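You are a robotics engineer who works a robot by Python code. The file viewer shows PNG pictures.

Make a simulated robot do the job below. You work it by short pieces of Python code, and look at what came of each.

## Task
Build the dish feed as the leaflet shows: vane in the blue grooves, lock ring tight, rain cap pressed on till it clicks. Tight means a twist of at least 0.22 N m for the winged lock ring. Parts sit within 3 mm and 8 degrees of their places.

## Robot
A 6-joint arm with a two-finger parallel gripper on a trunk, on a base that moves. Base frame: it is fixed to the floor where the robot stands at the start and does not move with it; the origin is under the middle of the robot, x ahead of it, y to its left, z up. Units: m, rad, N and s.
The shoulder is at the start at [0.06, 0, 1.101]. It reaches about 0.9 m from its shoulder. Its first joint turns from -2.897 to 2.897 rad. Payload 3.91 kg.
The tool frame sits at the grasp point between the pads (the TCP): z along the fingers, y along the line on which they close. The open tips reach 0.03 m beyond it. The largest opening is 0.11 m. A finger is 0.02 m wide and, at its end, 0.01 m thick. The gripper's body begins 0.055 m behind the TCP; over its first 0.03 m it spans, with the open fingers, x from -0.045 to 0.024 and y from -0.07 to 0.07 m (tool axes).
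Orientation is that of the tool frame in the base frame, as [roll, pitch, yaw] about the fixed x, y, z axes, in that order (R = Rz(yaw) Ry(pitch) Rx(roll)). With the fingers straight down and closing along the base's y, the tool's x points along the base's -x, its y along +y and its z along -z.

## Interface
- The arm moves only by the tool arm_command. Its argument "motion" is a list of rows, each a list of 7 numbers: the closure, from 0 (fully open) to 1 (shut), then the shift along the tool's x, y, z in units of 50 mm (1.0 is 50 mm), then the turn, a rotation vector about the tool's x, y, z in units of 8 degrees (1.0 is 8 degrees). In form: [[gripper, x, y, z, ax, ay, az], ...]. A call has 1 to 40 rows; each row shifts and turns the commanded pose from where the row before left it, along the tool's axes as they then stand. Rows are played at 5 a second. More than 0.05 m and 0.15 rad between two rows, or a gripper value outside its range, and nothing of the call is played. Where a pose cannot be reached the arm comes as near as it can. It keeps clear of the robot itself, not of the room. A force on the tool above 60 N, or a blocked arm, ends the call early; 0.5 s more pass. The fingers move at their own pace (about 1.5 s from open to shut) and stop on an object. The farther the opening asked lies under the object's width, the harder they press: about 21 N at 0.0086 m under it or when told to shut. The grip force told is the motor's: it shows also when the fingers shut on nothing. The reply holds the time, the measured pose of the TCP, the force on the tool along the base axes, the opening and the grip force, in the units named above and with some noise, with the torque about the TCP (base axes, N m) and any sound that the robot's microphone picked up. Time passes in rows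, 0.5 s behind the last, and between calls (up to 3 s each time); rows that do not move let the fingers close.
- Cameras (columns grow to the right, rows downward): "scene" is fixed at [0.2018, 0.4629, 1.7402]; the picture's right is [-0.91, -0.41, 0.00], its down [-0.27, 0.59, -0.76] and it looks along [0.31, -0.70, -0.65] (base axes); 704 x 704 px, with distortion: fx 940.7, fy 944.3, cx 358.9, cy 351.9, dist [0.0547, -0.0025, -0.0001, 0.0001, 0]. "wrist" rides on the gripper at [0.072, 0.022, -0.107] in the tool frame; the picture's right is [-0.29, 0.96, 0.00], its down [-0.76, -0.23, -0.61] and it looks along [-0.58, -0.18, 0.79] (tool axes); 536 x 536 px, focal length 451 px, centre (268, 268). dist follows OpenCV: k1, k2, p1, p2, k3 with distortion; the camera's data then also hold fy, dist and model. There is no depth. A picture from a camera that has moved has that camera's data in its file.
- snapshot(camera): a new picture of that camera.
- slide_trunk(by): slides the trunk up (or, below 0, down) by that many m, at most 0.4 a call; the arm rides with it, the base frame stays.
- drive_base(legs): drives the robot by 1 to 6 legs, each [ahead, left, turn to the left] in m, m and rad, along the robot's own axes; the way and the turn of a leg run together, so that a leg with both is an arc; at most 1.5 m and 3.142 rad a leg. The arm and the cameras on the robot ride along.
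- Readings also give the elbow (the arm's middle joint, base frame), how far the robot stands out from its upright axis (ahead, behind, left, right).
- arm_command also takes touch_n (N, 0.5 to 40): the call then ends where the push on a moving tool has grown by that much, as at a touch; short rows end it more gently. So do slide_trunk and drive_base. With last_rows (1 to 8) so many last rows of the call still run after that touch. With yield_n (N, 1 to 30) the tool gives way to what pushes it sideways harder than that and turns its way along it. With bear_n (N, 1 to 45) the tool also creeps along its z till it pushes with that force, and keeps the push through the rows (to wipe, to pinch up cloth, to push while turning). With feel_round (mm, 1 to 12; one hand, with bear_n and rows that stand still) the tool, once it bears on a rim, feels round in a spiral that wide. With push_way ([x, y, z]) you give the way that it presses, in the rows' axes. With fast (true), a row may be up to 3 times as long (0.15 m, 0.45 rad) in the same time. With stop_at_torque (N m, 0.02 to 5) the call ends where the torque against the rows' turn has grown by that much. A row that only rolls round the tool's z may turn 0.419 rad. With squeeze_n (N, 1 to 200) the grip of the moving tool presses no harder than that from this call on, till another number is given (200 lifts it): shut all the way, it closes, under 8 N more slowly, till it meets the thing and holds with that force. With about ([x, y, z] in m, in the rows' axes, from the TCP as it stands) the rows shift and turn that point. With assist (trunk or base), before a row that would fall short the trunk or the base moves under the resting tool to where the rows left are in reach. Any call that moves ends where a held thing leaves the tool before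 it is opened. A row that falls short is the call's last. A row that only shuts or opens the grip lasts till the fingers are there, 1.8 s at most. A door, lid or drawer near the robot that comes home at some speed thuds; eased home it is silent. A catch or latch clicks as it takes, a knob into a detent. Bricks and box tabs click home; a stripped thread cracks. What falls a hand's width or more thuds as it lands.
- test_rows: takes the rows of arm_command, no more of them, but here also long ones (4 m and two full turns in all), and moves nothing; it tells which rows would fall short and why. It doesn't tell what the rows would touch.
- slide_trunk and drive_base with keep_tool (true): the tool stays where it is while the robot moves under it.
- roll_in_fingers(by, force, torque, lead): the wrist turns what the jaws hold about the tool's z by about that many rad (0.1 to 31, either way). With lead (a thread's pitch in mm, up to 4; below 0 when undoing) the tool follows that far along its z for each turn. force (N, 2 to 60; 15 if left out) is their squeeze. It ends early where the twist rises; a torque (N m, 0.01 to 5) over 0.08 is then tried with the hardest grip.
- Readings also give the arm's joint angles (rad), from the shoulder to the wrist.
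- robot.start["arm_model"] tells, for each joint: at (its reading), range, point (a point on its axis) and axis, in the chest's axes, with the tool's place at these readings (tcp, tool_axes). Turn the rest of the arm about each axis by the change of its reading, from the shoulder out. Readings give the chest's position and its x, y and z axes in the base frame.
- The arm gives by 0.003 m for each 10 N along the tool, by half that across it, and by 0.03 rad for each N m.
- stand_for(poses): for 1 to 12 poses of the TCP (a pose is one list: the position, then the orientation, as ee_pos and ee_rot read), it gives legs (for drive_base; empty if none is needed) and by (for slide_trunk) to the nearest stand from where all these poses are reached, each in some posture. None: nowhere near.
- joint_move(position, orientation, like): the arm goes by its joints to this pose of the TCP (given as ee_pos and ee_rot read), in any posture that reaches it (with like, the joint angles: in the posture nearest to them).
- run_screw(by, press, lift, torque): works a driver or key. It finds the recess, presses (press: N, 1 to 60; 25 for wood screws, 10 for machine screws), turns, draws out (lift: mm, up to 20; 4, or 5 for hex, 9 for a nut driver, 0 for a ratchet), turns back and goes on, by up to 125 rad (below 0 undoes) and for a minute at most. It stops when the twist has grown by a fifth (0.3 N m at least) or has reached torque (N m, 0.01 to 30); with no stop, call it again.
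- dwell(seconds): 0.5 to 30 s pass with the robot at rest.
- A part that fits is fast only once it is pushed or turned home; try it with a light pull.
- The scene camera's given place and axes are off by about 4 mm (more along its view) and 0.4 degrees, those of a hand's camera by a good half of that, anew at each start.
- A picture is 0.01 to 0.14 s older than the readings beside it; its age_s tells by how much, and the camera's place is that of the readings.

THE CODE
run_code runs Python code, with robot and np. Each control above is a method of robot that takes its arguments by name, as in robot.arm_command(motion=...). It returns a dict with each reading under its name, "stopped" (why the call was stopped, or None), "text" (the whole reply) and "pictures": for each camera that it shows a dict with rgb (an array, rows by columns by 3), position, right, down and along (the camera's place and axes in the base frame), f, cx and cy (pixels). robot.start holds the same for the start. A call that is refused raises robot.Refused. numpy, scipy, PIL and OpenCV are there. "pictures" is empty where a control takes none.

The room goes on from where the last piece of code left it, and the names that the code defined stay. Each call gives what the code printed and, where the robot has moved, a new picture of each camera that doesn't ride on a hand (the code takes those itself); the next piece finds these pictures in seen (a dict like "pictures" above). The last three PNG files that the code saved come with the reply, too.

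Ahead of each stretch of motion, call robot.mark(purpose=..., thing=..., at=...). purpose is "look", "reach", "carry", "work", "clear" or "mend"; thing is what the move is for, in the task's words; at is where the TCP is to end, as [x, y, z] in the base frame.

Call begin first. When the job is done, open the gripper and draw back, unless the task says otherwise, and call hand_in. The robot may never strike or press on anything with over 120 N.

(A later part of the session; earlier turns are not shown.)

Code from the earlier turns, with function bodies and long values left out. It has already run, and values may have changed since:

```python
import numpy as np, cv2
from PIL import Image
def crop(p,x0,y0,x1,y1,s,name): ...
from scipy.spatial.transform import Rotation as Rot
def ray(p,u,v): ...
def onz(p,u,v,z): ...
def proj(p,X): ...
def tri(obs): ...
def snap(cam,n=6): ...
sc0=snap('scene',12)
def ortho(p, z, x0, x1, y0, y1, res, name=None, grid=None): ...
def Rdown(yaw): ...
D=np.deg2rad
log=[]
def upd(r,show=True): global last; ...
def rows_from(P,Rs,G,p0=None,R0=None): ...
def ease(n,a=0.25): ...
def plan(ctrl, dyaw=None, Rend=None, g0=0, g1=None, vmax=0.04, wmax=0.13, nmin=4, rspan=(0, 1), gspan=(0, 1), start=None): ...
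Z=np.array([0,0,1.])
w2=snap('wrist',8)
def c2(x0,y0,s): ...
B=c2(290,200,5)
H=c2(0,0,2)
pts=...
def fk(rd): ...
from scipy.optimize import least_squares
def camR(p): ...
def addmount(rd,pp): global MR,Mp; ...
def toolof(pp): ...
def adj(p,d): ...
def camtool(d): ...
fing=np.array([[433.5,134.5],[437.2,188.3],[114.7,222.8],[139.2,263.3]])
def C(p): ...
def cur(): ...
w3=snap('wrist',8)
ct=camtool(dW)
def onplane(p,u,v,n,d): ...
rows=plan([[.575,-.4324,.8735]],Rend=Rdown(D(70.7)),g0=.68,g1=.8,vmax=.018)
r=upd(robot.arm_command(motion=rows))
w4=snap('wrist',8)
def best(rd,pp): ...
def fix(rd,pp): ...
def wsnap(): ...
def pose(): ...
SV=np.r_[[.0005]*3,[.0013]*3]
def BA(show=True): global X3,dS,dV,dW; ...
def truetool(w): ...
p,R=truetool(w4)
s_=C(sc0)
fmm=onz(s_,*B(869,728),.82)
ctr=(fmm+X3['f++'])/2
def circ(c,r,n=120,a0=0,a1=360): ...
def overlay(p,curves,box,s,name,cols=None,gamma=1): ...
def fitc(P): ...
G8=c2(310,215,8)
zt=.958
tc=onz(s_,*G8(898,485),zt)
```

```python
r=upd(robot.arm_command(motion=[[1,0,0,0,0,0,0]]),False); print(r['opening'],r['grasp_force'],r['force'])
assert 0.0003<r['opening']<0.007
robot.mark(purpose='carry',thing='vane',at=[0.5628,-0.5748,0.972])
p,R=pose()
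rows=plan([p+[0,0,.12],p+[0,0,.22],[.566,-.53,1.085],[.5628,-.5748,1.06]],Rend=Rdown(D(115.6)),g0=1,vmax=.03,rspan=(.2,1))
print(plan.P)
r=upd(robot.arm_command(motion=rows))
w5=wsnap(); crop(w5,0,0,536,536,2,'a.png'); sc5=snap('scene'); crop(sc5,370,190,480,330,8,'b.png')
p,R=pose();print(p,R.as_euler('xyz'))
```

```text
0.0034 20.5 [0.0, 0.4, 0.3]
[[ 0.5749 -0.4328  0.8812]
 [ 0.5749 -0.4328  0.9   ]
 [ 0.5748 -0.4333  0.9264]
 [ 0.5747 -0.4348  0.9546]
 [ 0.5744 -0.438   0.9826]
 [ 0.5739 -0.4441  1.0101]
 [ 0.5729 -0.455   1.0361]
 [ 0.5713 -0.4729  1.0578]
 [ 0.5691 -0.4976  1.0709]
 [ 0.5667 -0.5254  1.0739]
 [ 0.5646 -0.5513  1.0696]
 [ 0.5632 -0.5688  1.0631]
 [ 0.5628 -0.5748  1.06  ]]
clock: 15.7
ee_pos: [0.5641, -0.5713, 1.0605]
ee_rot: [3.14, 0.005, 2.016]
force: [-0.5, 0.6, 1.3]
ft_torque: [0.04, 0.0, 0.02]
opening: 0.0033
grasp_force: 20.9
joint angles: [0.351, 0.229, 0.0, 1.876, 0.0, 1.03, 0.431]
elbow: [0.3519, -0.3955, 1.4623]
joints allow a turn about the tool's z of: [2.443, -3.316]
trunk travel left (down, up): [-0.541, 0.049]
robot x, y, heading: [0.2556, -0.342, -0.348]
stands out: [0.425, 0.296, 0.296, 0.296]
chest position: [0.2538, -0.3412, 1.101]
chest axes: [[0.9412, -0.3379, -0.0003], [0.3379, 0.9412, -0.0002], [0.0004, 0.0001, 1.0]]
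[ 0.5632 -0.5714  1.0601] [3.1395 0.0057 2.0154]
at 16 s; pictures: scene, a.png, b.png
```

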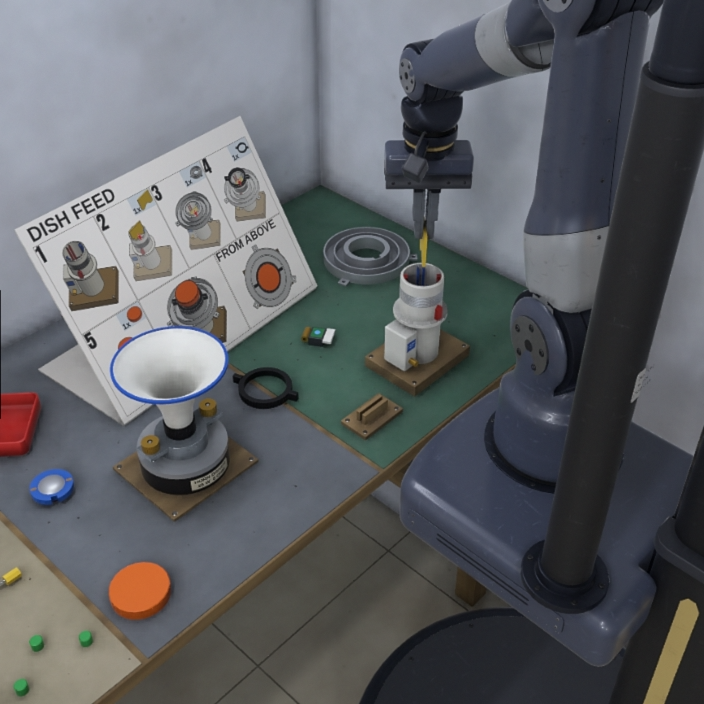

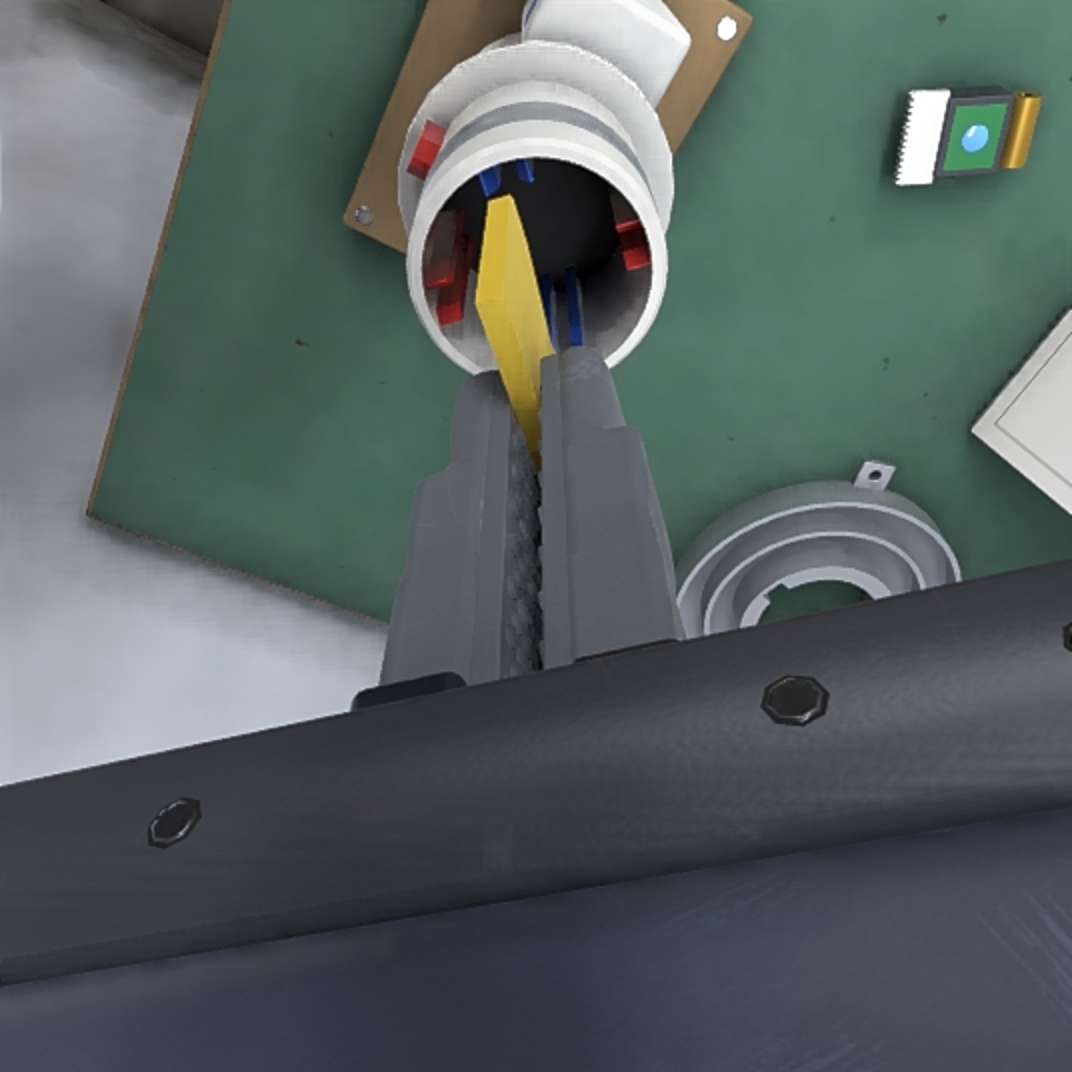

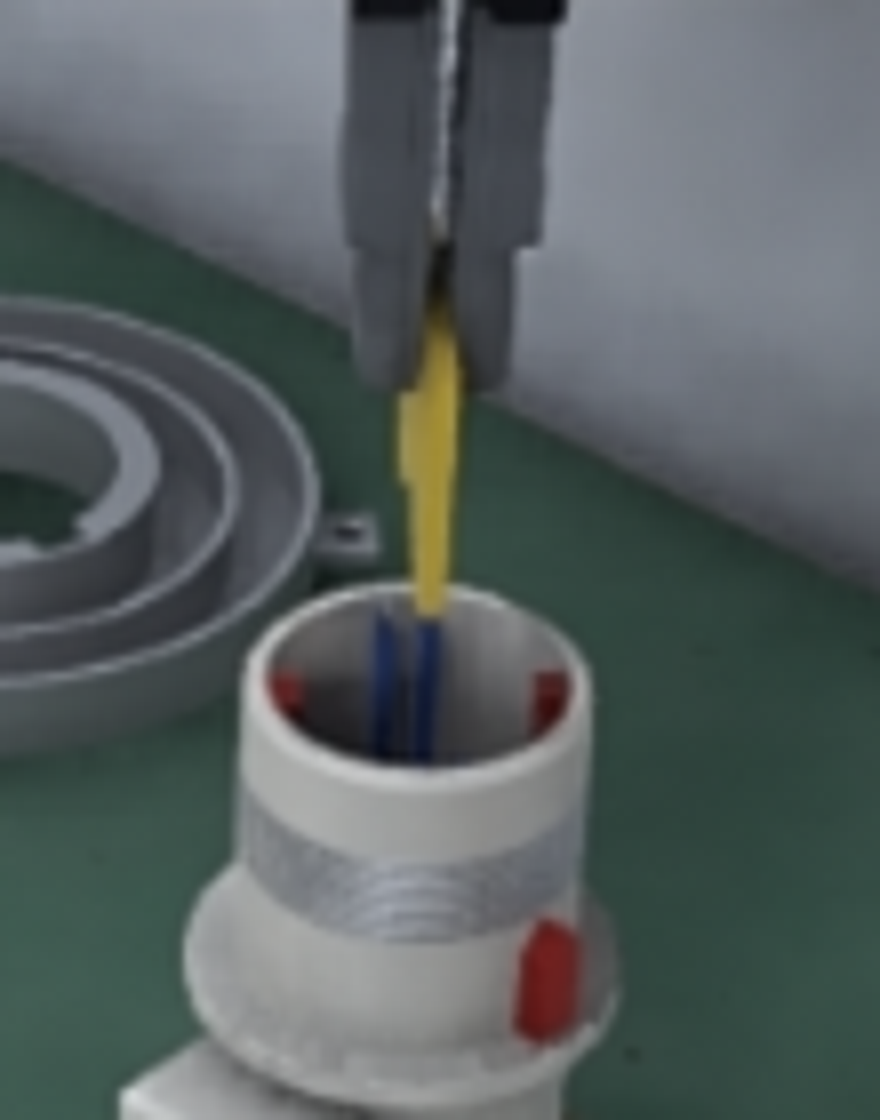

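```python
from scipy.ndimage import map_coordinates
pts['f++'].append((w5,*H(726.5,28.5))); pts['f--']=[(sc0,*B(869,728)),(w5,*H(364,214.5))]
pts['tabA']=[(sc0,*G8(269,533)),(w5,*H(875,475))]
pts['dot']=[(sc0,*G8(60,939)),(w5,*H(975,138))]
BA()
def edges(p,c,r,angs,span=.0025,sign=0,ch=None):
    # strongest radial edge about a level circle; returns pixel places
    g=np.asarray(p['rgb'],float); g=g.mean(2) if ch is None else g@np.array(ch,float); out=[]
    rr=np.linspace(r-span,r+span,81)
    for a in D(np.array(angs)):
        uv=proj(p,np.array(c)+rr[:,None]*[np.cos(a),np.sin(a),0])
        v=map_coordinates(g,[uv[:,1]-.5,uv[:,0]-.5],order=3,mode='nearest'); dv=np.gradient(v)
        dv=np.abs(dv) if sign==0 else dv*sign; i=dv.argmax()
        if 2<i<78: out.append(uv[i])
    return np.array(out)
def fitrob(P,r=None):
    P=np.array(P); o=least_squares(lambda x:(np.linalg.norm(P[:,:2]-x[:2],axis=1)-(r or x[2]))*1e3,fitc(P)[0],loss='cauchy',f_scale=.15); return o.x,np.median(np.abs(o.fun))
c5=C(w5); tc=np.array([.5628,-.5748,.96])
an=np.r_[-30:95:3,135:260:3]
ei=edges(c5,tc,.0275,an,sign=1); eo=edges(c5,tc,.031,np.r_[-30:10:2,200:260:2],sign=-1)
for z in (.958,.96,.962):
    print(z,fitrob([onz(c5,*e,z) for e in ei]),fitrob([onz(c5,*e,z) for e in eo]),onz(C(sc0),*G8(898,481),z))
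x,_=fitrob([onz(c5,*e,.96) for e in ei]); tc=np.array([x[0],x[1],.96])
p,R=truetool(w5);print(p,R.as_euler('xyz'))
def seg(a,b,n=30): return np.linspace(a,b,n)
def ez(a): return np.array([np.cos(D(a)),np.sin(D(a)),0])
overlay(c5,[circ(tc,x[2]),circ(tc,.031),seg(tc+.028*ez(115.6)-.001*Z,tc-.028*ez(115.6)-.001*Z,80),seg(tc+.028*ez(25.6)-.001*Z,tc-.028*ez(25.6)-.001*Z,80)],(190,50,350,210),7,'a.png')
crop(w5,330,220,490,330,7,'b.png')
```

```text
chi2 22.497619076896733 53 dW [-0.0011 -0.0018 -0.0015  0.0004  0.     -0.0008] [0.0004 0.0006 0.0012 0.0023 0.0023 0.0017] dS [ 0.001   0.0007  0.0014  0.0018  0.005  -0.0054] fing [0.0096 0.03  ] 0.05522661774618756
[[ 0.0001  0.0003 -0.     -0.0012  0.0003  0.0005]
 [ 0.0001 -0.0002  0.0001  0.0002  0.0006  0.0001]
 [-0.0001 -0.     -0.      0.0007 -0.0006 -0.0005]
 [-0.     -0.0001 -0.0001  0.0004 -0.0001 -0.0001]]
v++ [ 0.6021 -0.4061  0.8075] [0.0005 0.0006 0.0017] [0.1 0.1 0.2 0.2]
v+- [ 0.57   -0.395   0.8073] [0.0006 0.0006 0.0016] [0.2 0.1 0.1 0.1]
v-- [ 0.5484 -0.4573  0.8076] [0.0006 0.0007 0.0016] [0.5 0.3 0.4 0.2]
f++ [ 0.6223 -0.5345  0.8194] [0.0005 0.0008 0.0015] [0.1 0.3 0.2 0.2 0.1]
f+- [ 0.541  -0.5063  0.8198] [0.0006 0.0009 0.0016] [0.2 0.1 0.1 0.2]
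vt+ [ 0.584  -0.407   0.8576] [0.0005 0.0006 0.0016] [0.3 0.3 0.4 0.4]
vt- [ 0.5665 -0.4571  0.8576] [0.0005 0.0007 0.0015] [0.2 0.5 0.3 0. ]
vb+ [ 0.5838 -0.4071  0.8089] [0.0005 0.0006 0.0017] [0.2 0.1 0.  0. ]
f-- [ 0.5031 -0.6155  0.8204] [0.0007 0.0011 0.002 ] [0. 0.]
tabA [ 0.7495 -0.7098  0.8036] [0.0017 0.0022 0.003 ] [0. 0.]
dot [ 0.7228 -0.5554  0.8161] [0.001 0.001 0.002] [0.1 0. ]
0.958 (array([ 0.5632, -0.5762,  0.0275]), np.float64(0.042327310911622826)) (array([ 0.5631, -0.5756,  0.031 ]), np.float64(0.06402816753016752)) [ 0.5639 -0.5776  0.958 ]
0.96 (array([ 0.5631, -0.5755,  0.0273]), np.float64(0.04194658634474463)) (array([ 0.563 , -0.5748,  0.0307]), np.float64(0.06348318340940878)) [ 0.5629 -0.575   0.96  ]
0.962 (array([ 0.5629, -0.5747,  0.027 ]), np.float64(0.04156509013546368)) (array([ 0.5629, -0.574 ,  0.0304]), np.float64(0.06293975528367905)) [ 0.562  -0.5723  0.962 ]
[ 0.5632 -0.5712  1.06  ] [3.1395 0.0053 2.0154]
at 16 s; pictures: a.png, b.png
```

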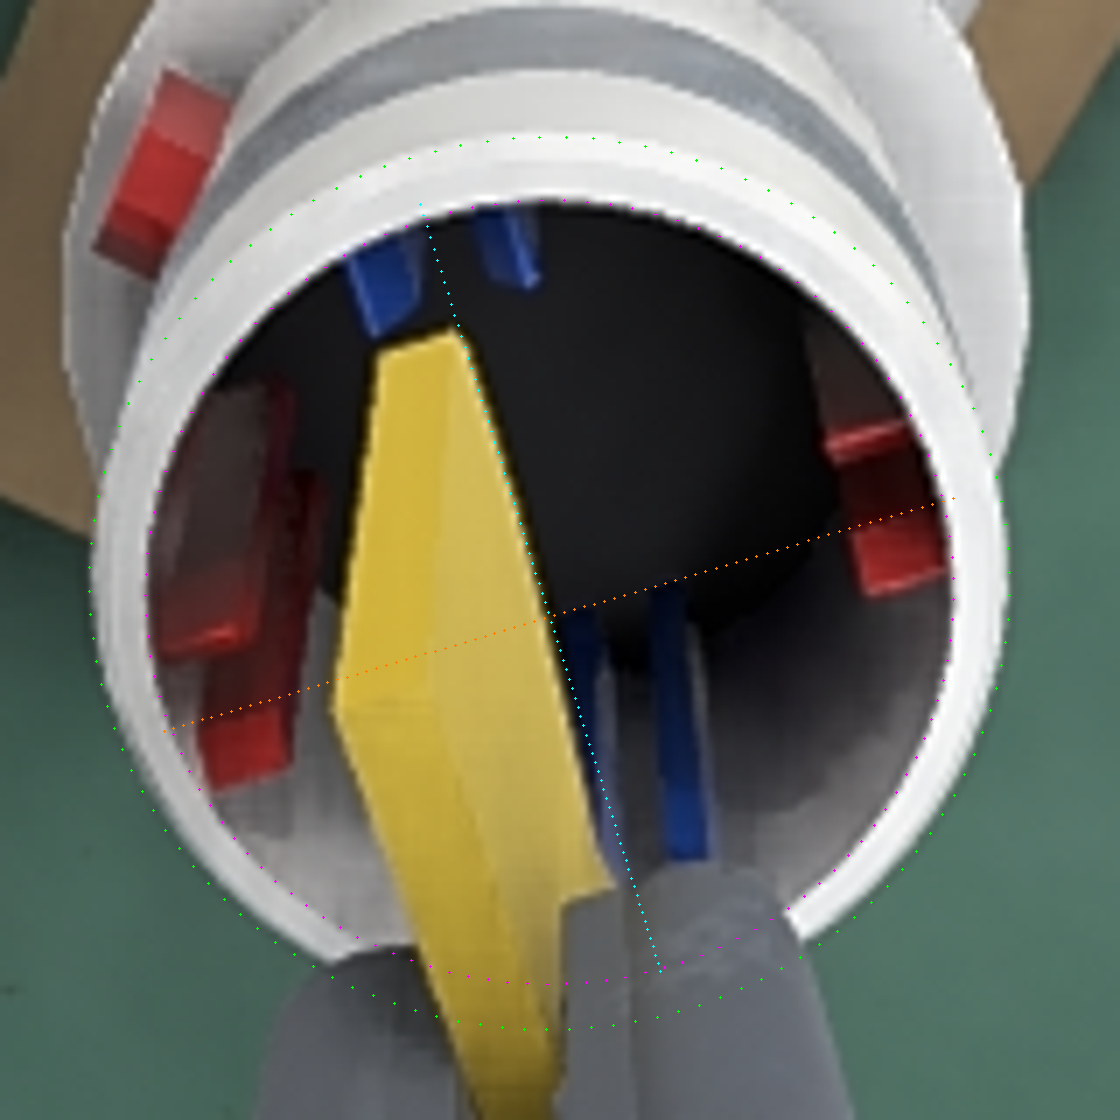

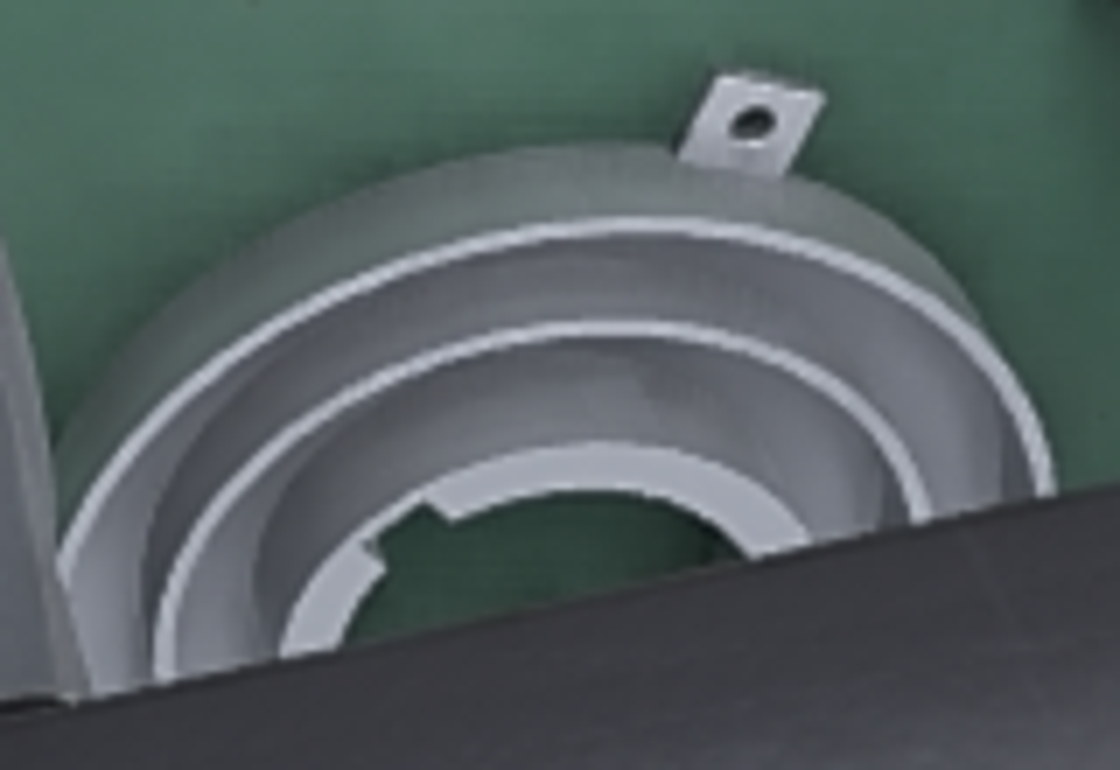

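```python
tc=np.array([.5630,-.5753,.96])
def rimrel(w,an=np.r_[-30:95:3,135:260:3],show=True):
    c=C(w); e=edges(c,tc,.0273,an,sign=1); x,m=fitrob([onz(c,*q,.96) for q in e]); p,R=truetool(w)
    if show: print('rim',x,m,'tool',p,R.as_euler('xyz'))
    return np.r_[x[:2],.96],p,R
w5b=wsnap(); rimrel(w5); rimrel(w5b); print(w5b['raw']['position'],w5['raw']['position'])
ct=camtool(dW); K7=c2(190,50,7)
print('vane in tool',onplane(ct,*K7(381,708),[0,0,1],.0175),onplane(ct,*K7(418,340),[0,0,1],.0662))
rows=plan([[.5630,-.5752,1.032]],Rend=Rdown(D(115.6)),g0=1,vmax=.012,start=truetool(w5))
r=upd(robot.arm_command(motion=rows),False);print(r['force'],r['joint angles'])
w6=wsnap(); c,p,R=rimrel(w6); print('vane bottom - rim',p+R.apply([0,0,.0675])-c)
crop(w6,170,60,370,260,5,'a.png'); sc6=snap('scene'); crop(sc6,385,230,460,310,12,'b.png')
```

```text
rim [ 0.5631 -0.5755  0.0273] 0.04769085176154972 tool [ 0.5632 -0.5712  1.06  ] [3.1395 0.0053 2.0154]
rim [ 0.5632 -0.5757  0.0273] 0.052471990194789125 tool [ 0.5632 -0.5714  1.0601] [3.1395 0.0057 2.0154]
[ 0.5509 -0.4965  1.166 ] [ 0.5509 -0.4965  1.166 ]
vane in tool [ 0.0263 -0.0005  0.0175] [ 0.0265 -0.0006  0.0662]
[-0.1, 0.8, -0.9] [0.354, 0.298, 0.0, 1.901, -0.002, 0.946, 0.429]
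rim [ 0.5629 -0.575   0.0272] 0.0398009445722429 tool [ 0.5646 -0.5746  1.0306] [-3.1386 -0.0021  2.0153]
vane bottom - rim [0.0014 0.0005 0.0031]
at 17 s; pictures: scene, a.png, b.png
```

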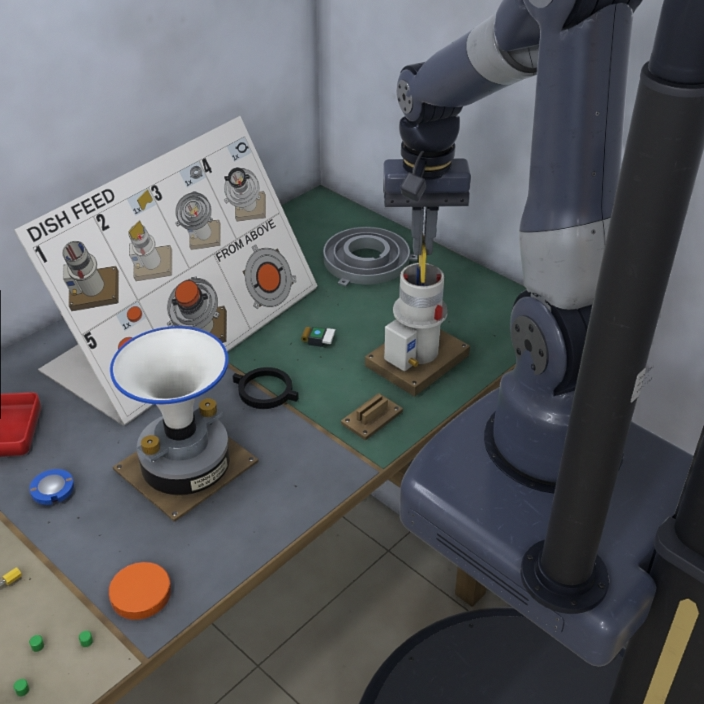

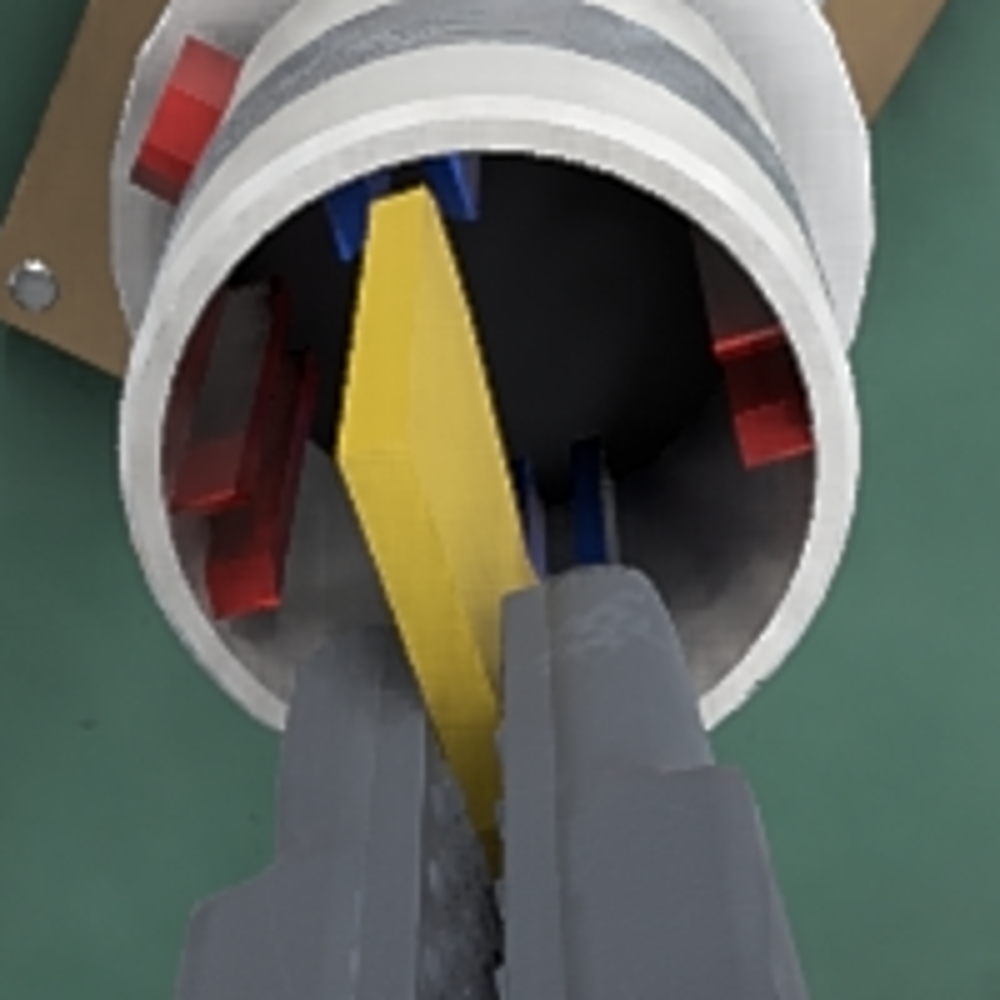

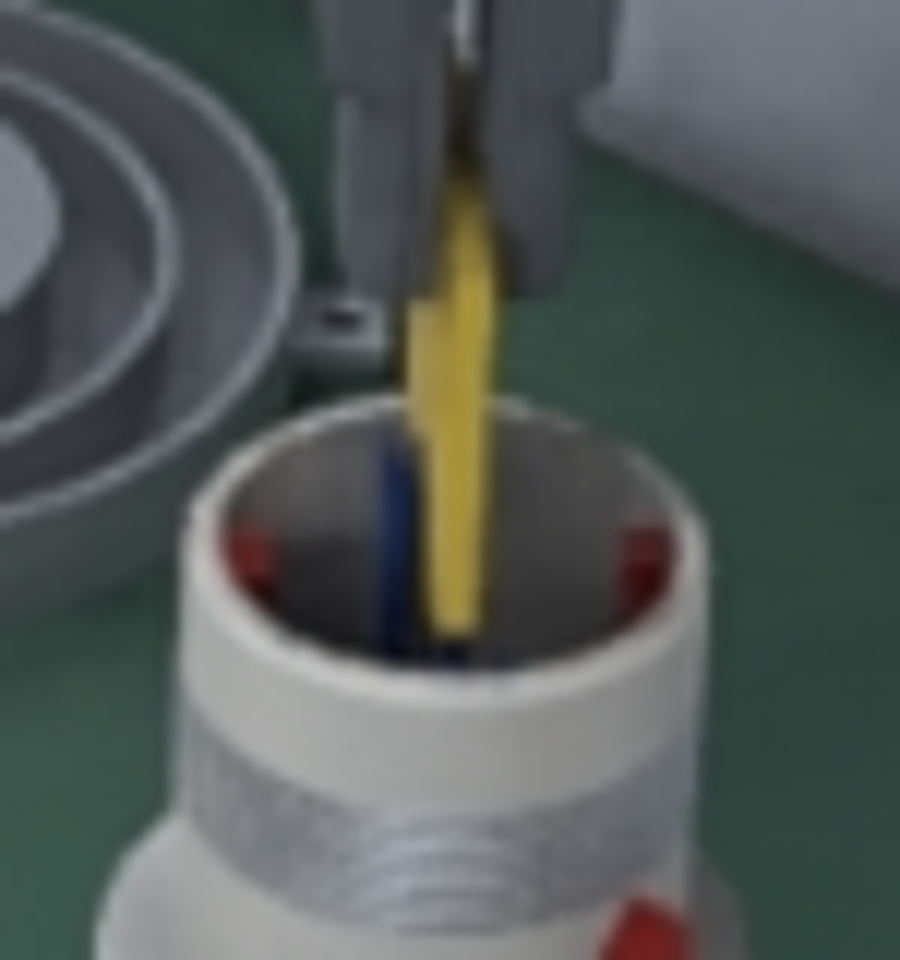

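```python
p0,R0=p,R
q=p0+R0.apply([0.0001,-.001,0]); Rv=Rdown(D(115.6))
P=[q-Z*d for d in np.r_[.0005,.002,.004,.007,.011,np.arange(.015,.0481,.004),np.arange(.050,.0701,.002)]]
rows=rows_from(P,[R0]*len(P),[1]*len(P),p0,R0)
r=upd(robot.arm_command(motion=rows,touch_n=5))
w7=wsnap(); c,p,R=rimrel(w7,np.r_[0:95:3,135:230:3]); print('vane bottom - rim',p+R.apply([0,0,.0675])-c)
crop(w7,0,0,536,536,2,'a.png'); sc7=snap('scene'); crop(sc7,385,230,460,310,12,'b.png')
```

```text
clock: 21.9
ee_pos: [0.5617, -0.5765, 0.9709]
ee_rot: [-3.14, -0.003, 2.015]
force: [1.4, 1.2, 1.8]
ft_torque: [0.07, -0.07, 0.06]
opening: 0.0033
grasp_force: 21.7
joint angles: [0.361, 0.436, 0.0, 1.962, 0.0, 0.745, 0.419]
elbow: [0.4037, -0.4429, 1.4443]
joints allow a turn about the tool's z of: [2.443, -3.316]
trunk travel left (down, up): [-0.541, 0.049]
robot x, y, heading: [0.2556, -0.342, -0.346]
stands out: [0.428, 0.296, 0.296, 0.296]
chest position: [0.2541, -0.3412, 1.101]
chest axes: [[0.9412, -0.3379, -0.0005], [0.3379, 0.9412, -0.0003], [0.0006, 0.0001, 1.0]]
stopped in row 23: the force on the tool changed by as much as was asked; the commanded pose now lies on the row's line, as far along as the tool got
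rim [ 0.5624 -0.5758  0.0273] 0.03268112996921389 tool [ 0.5622 -0.5763  0.9705] [-3.1401 -0.0022  2.0156]
vane bottom - rim [-0.0003 -0.0004 -0.057 ]
at 22 s; pictures: scene, a.png, b.png
```

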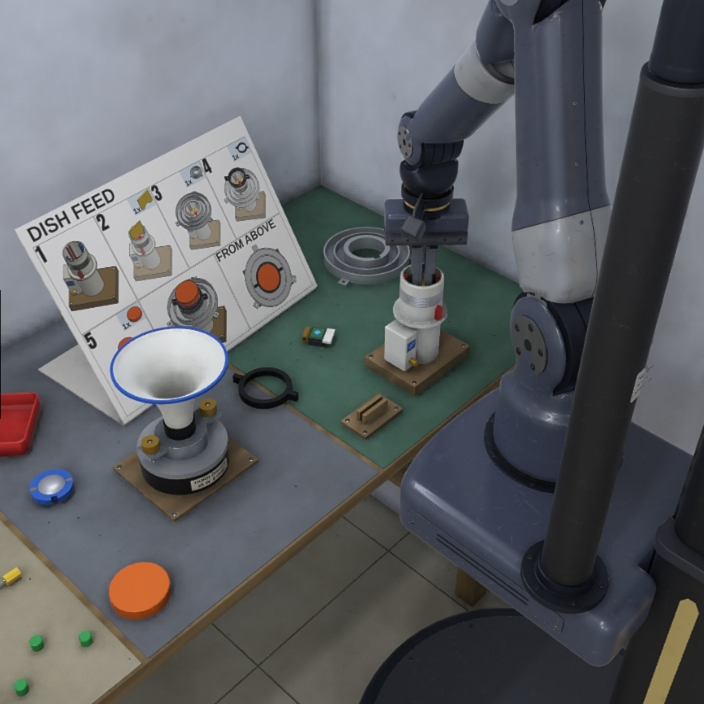

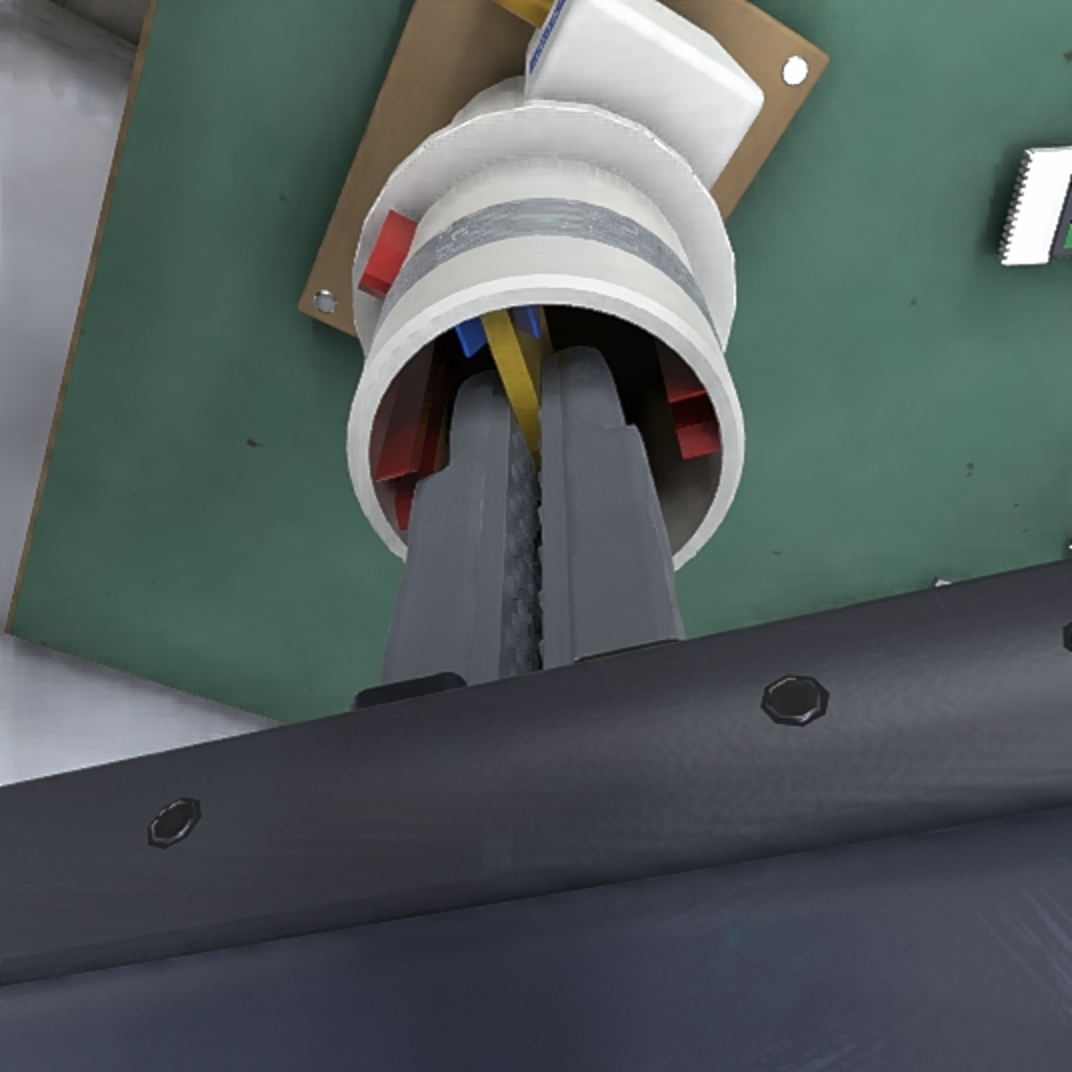

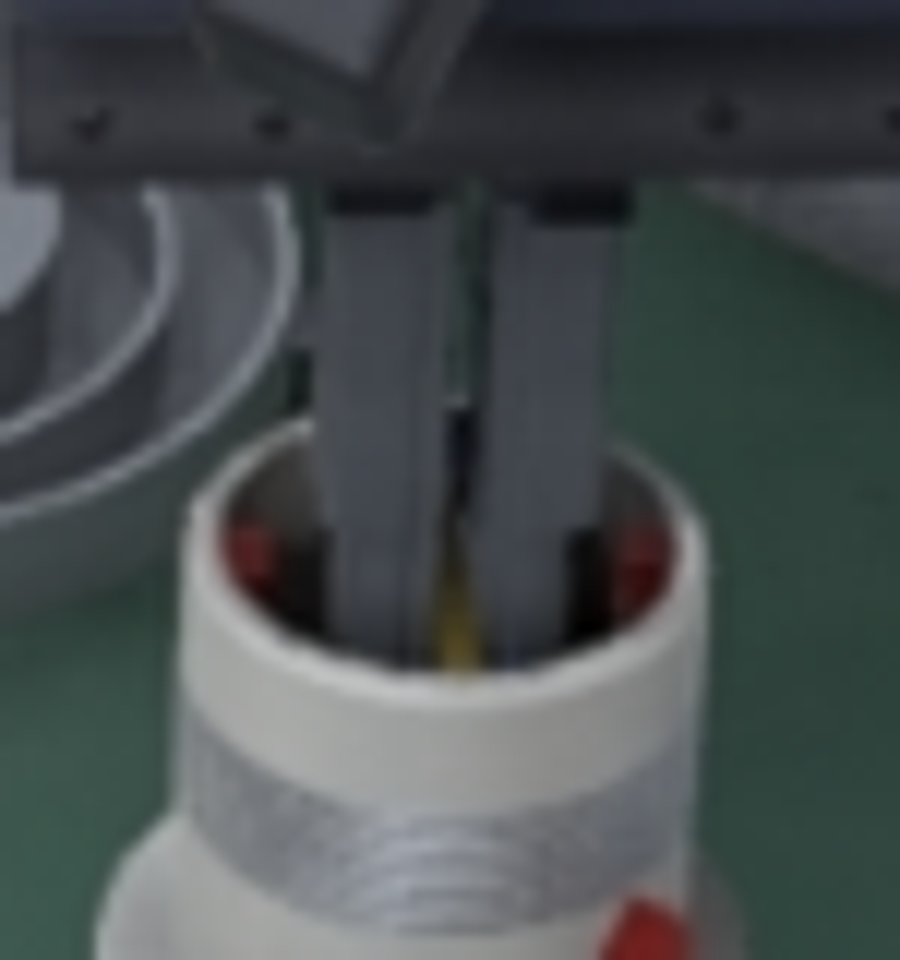

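```python
c5=C(w5); e=ez(115.6); e2=ez(25.6)
print('red tops',[ (onz(c5,*K7(*uv),.959)-tc)@np.c_[e,e2] for uv in [(248,643),(290,765),(830,455),(868,595)]])
print('blue bottom',onplane(c5,*K7(668,588),e,tc@e-.0215),'red bottom',onplane(c5,*K7(290,385),e2,tc@e2-.0215),onplane(c5,*K7(322,480),e2,tc@e2-.0215))
# scalar ring
s_=C(sc0); M7=c2(330,220,7)
hubO_s=[G8(*a) for a in [(270,262),(455,159),(640,268),(455,366),(330,186),(580,188),(325,335),(585,339)]]
hubO_w=[M7(*a) for a in [(281,655),(310,592),(365,537),(450,483),(600,441),(720,462),(808,540)]]
hubI_s=[G8(*a) for a in [(311,262),(455,182),(598,265),(455,342)]]
hubI_w=[M7(*a) for a in [(340,645),(385,570),(452,521),(590,488),(690,507),(753,557)]]
mid_s=[G8(*a) for a in [(198,282),(455,143),(712,290),(455,434)]]
mid_w=[M7(*a) for a in [(162,670),(195,555),(300,438),(450,357),(620,326),(800,372),(920,515)]]
out_s=[G8(*a) for a in [(114,282),(455,100),(793,295),(455,483)]]
out_w=[M7(*a) for a in [(65,570),(200,402),(400,272),(650,224),(880,282),(1045,485)]]
for n,a,b in (('hubO',hubO_s,hubO_w),('hubI',hubI_s,hubI_w),('mid',mid_s,mid_w),('out',out_s,out_w)):
    def f(x): return np.linalg.norm(np.array([onz(s_,*q,x[2]) for q in a]+[onz(c5,*q,x[2]) for q in b])[:,:2]-x[:2],axis=1)-x[3]
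    o=least_squares(f,[.75,-.79,.825,.04],x_scale=.001); print(n,o.x,np.abs(o.fun).max())
    for z in (.82,.825,.83): print('   ',z,fitc([onz(s_,*q,z) for q in a])[0],fitc([onz(c5,*q,z) for q in b])[0])
print('notch',[onz(c5,*M7(*a),.828) for a in [(385,570),(452,521),(362,541),(424,499)]])
print('tabs',onz(s_,*G8(269,533),.803),onz(s_,*G8(828,332),.803))
crop(w7,165,85,245,165,12,'a.png')
```

```text
red tops [array([ 0.0041, -0.0202]), array([-0.0051, -0.0205]), array([0.005 , 0.0208]), array([-0.005,  0.021])]
blue bottom [ 0.5761 -0.5928  0.9041] red bottom [ 0.5424 -0.582   0.9   ] [ 0.5459 -0.5893  0.9006]
hubO [ 0.7446 -0.7935  0.8228  0.0399] 0.0015344357748841922
    0.82 [ 0.7454 -0.7974  0.0402] [ 0.7472 -0.796   0.0404]
    0.825 [ 0.7425 -0.7906  0.04  ] [ 0.7443 -0.7916  0.0398]
    0.83 [ 0.7395 -0.7837  0.0398] [ 0.7415 -0.7873  0.0393]
hubI [ 0.7431 -0.7904  0.8251  0.031 ] 0.0006073609050095234
    0.82 [ 0.7456 -0.7974  0.0311] [ 0.7465 -0.7954  0.032 ]
    0.825 [ 0.7427 -0.7905  0.031 ] [ 0.7437 -0.7911  0.0315]
    0.83 [ 0.7397 -0.7837  0.0308] [ 0.7409 -0.7867  0.031 ]
mid [ 0.7447 -0.7938  0.8164  0.056 ] 0.0010394518064332087
    0.82 [ 0.7418 -0.789   0.0558] [ 0.7433 -0.791   0.0557]
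    0.825 [ 0.7389 -0.7822  0.0555] [ 0.7406 -0.7867  0.0549]
    0.83 [ 0.7359 -0.7754  0.0552] [ 0.7378 -0.7825  0.0541]
out [ 0.7457 -0.795   0.8154  0.0738] 0.002178016682145567
    0.82 [ 0.7421 -0.7888  0.0735] [ 0.7437 -0.7905  0.0725]
    0.825 [ 0.7391 -0.782   0.0731] [ 0.7409 -0.7863  0.0715]
    0.83 [ 0.7362 -0.7752  0.0727] [ 0.7381 -0.782   0.0704]
notch [array([ 0.713, -0.777,  0.828]), array([ 0.7196, -0.7665,  0.828 ]), array([ 0.7081, -0.7721,  0.828 ]), array([ 0.7143, -0.7632,  0.828 ])]
tabs [ 0.7499 -0.7106  0.803 ] [ 0.6701 -0.8297  0.803 ]
at 22 s; pictures: a.png
```

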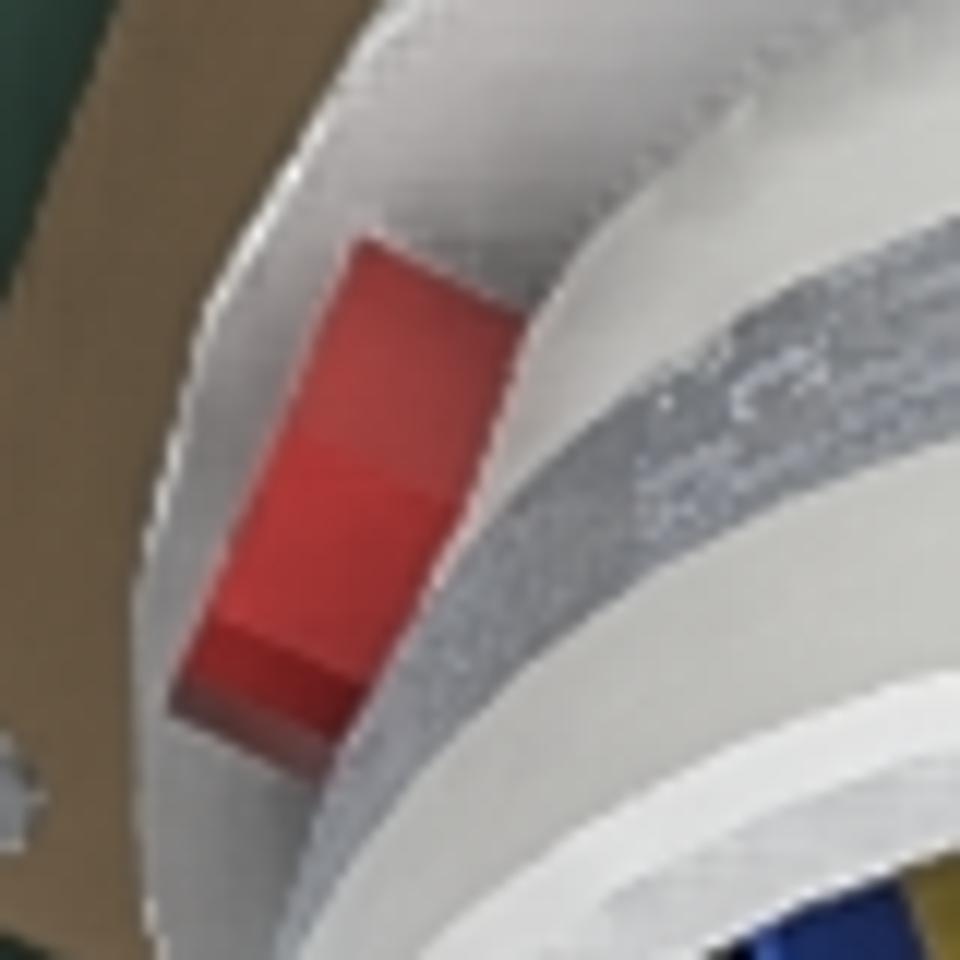

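```python
p,R=pose()
robot.mark(purpose='clear',thing='vane',at=[float(p[0]),float(p[1]),1.015])
rows=[[.885,0,0,0,0,0,0]]+plan([p+Z*.044],g0=.885,vmax=.02)
r=upd(robot.arm_command(motion=rows),False); print(r['opening'],r['force'],r['stopped'])
w8=wsnap(); crop(w8,150,50,390,290,4,'b.png')
assert r['stopped'] is None
robot.mark(purpose='reach',thing='scalar ring',at=[.7435,-.7915,.841])
rows=plan([[.60,-.62,1.05],[.735,-.785,1.03],[.7435,-.7915,.885]],Rend=Rdown(D(146.5)),g0=.885,g1=1-.0845/.11,vmax=.04,gspan=(0,.8))
r=upd(robot.arm_command(motion=rows))
w9=wsnap(); crop(w9,0,0,536,536,2,'a.png')
```

```text
0.0123 [-0.1, 0.2, 0.3] None
clock: 26.9
ee_pos: [0.7409, -0.7914, 0.8843]
ee_rot: [3.141, -0.003, 2.558]
force: [-1.7, -0.3, -0.2]
ft_torque: [-0.02, -0.03, -0.04]
opening: 0.0848
grasp_force: 0.1
joint angles: [0.44, 1.169, 0.0, 0.876, 0.0, 1.098, -0.201]
elbow: [0.5407, -0.5915, 1.2709]
joints allow a turn about the tool's z of: [3.142, -2.793]
trunk travel left (down, up): [-0.541, 0.049]
robot x, y, heading: [0.2556, -0.342, -0.348]
stands out: [0.665, 0.296, 0.296, 0.32]
chest position: [0.253, -0.3415, 1.1022]
chest axes: [[0.9412, -0.3379, -0.0012], [0.3379, 0.9412, 0.0002], [0.001, -0.0006, 1.0]]
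at 27 s; pictures: scene, b.png, a.png
```

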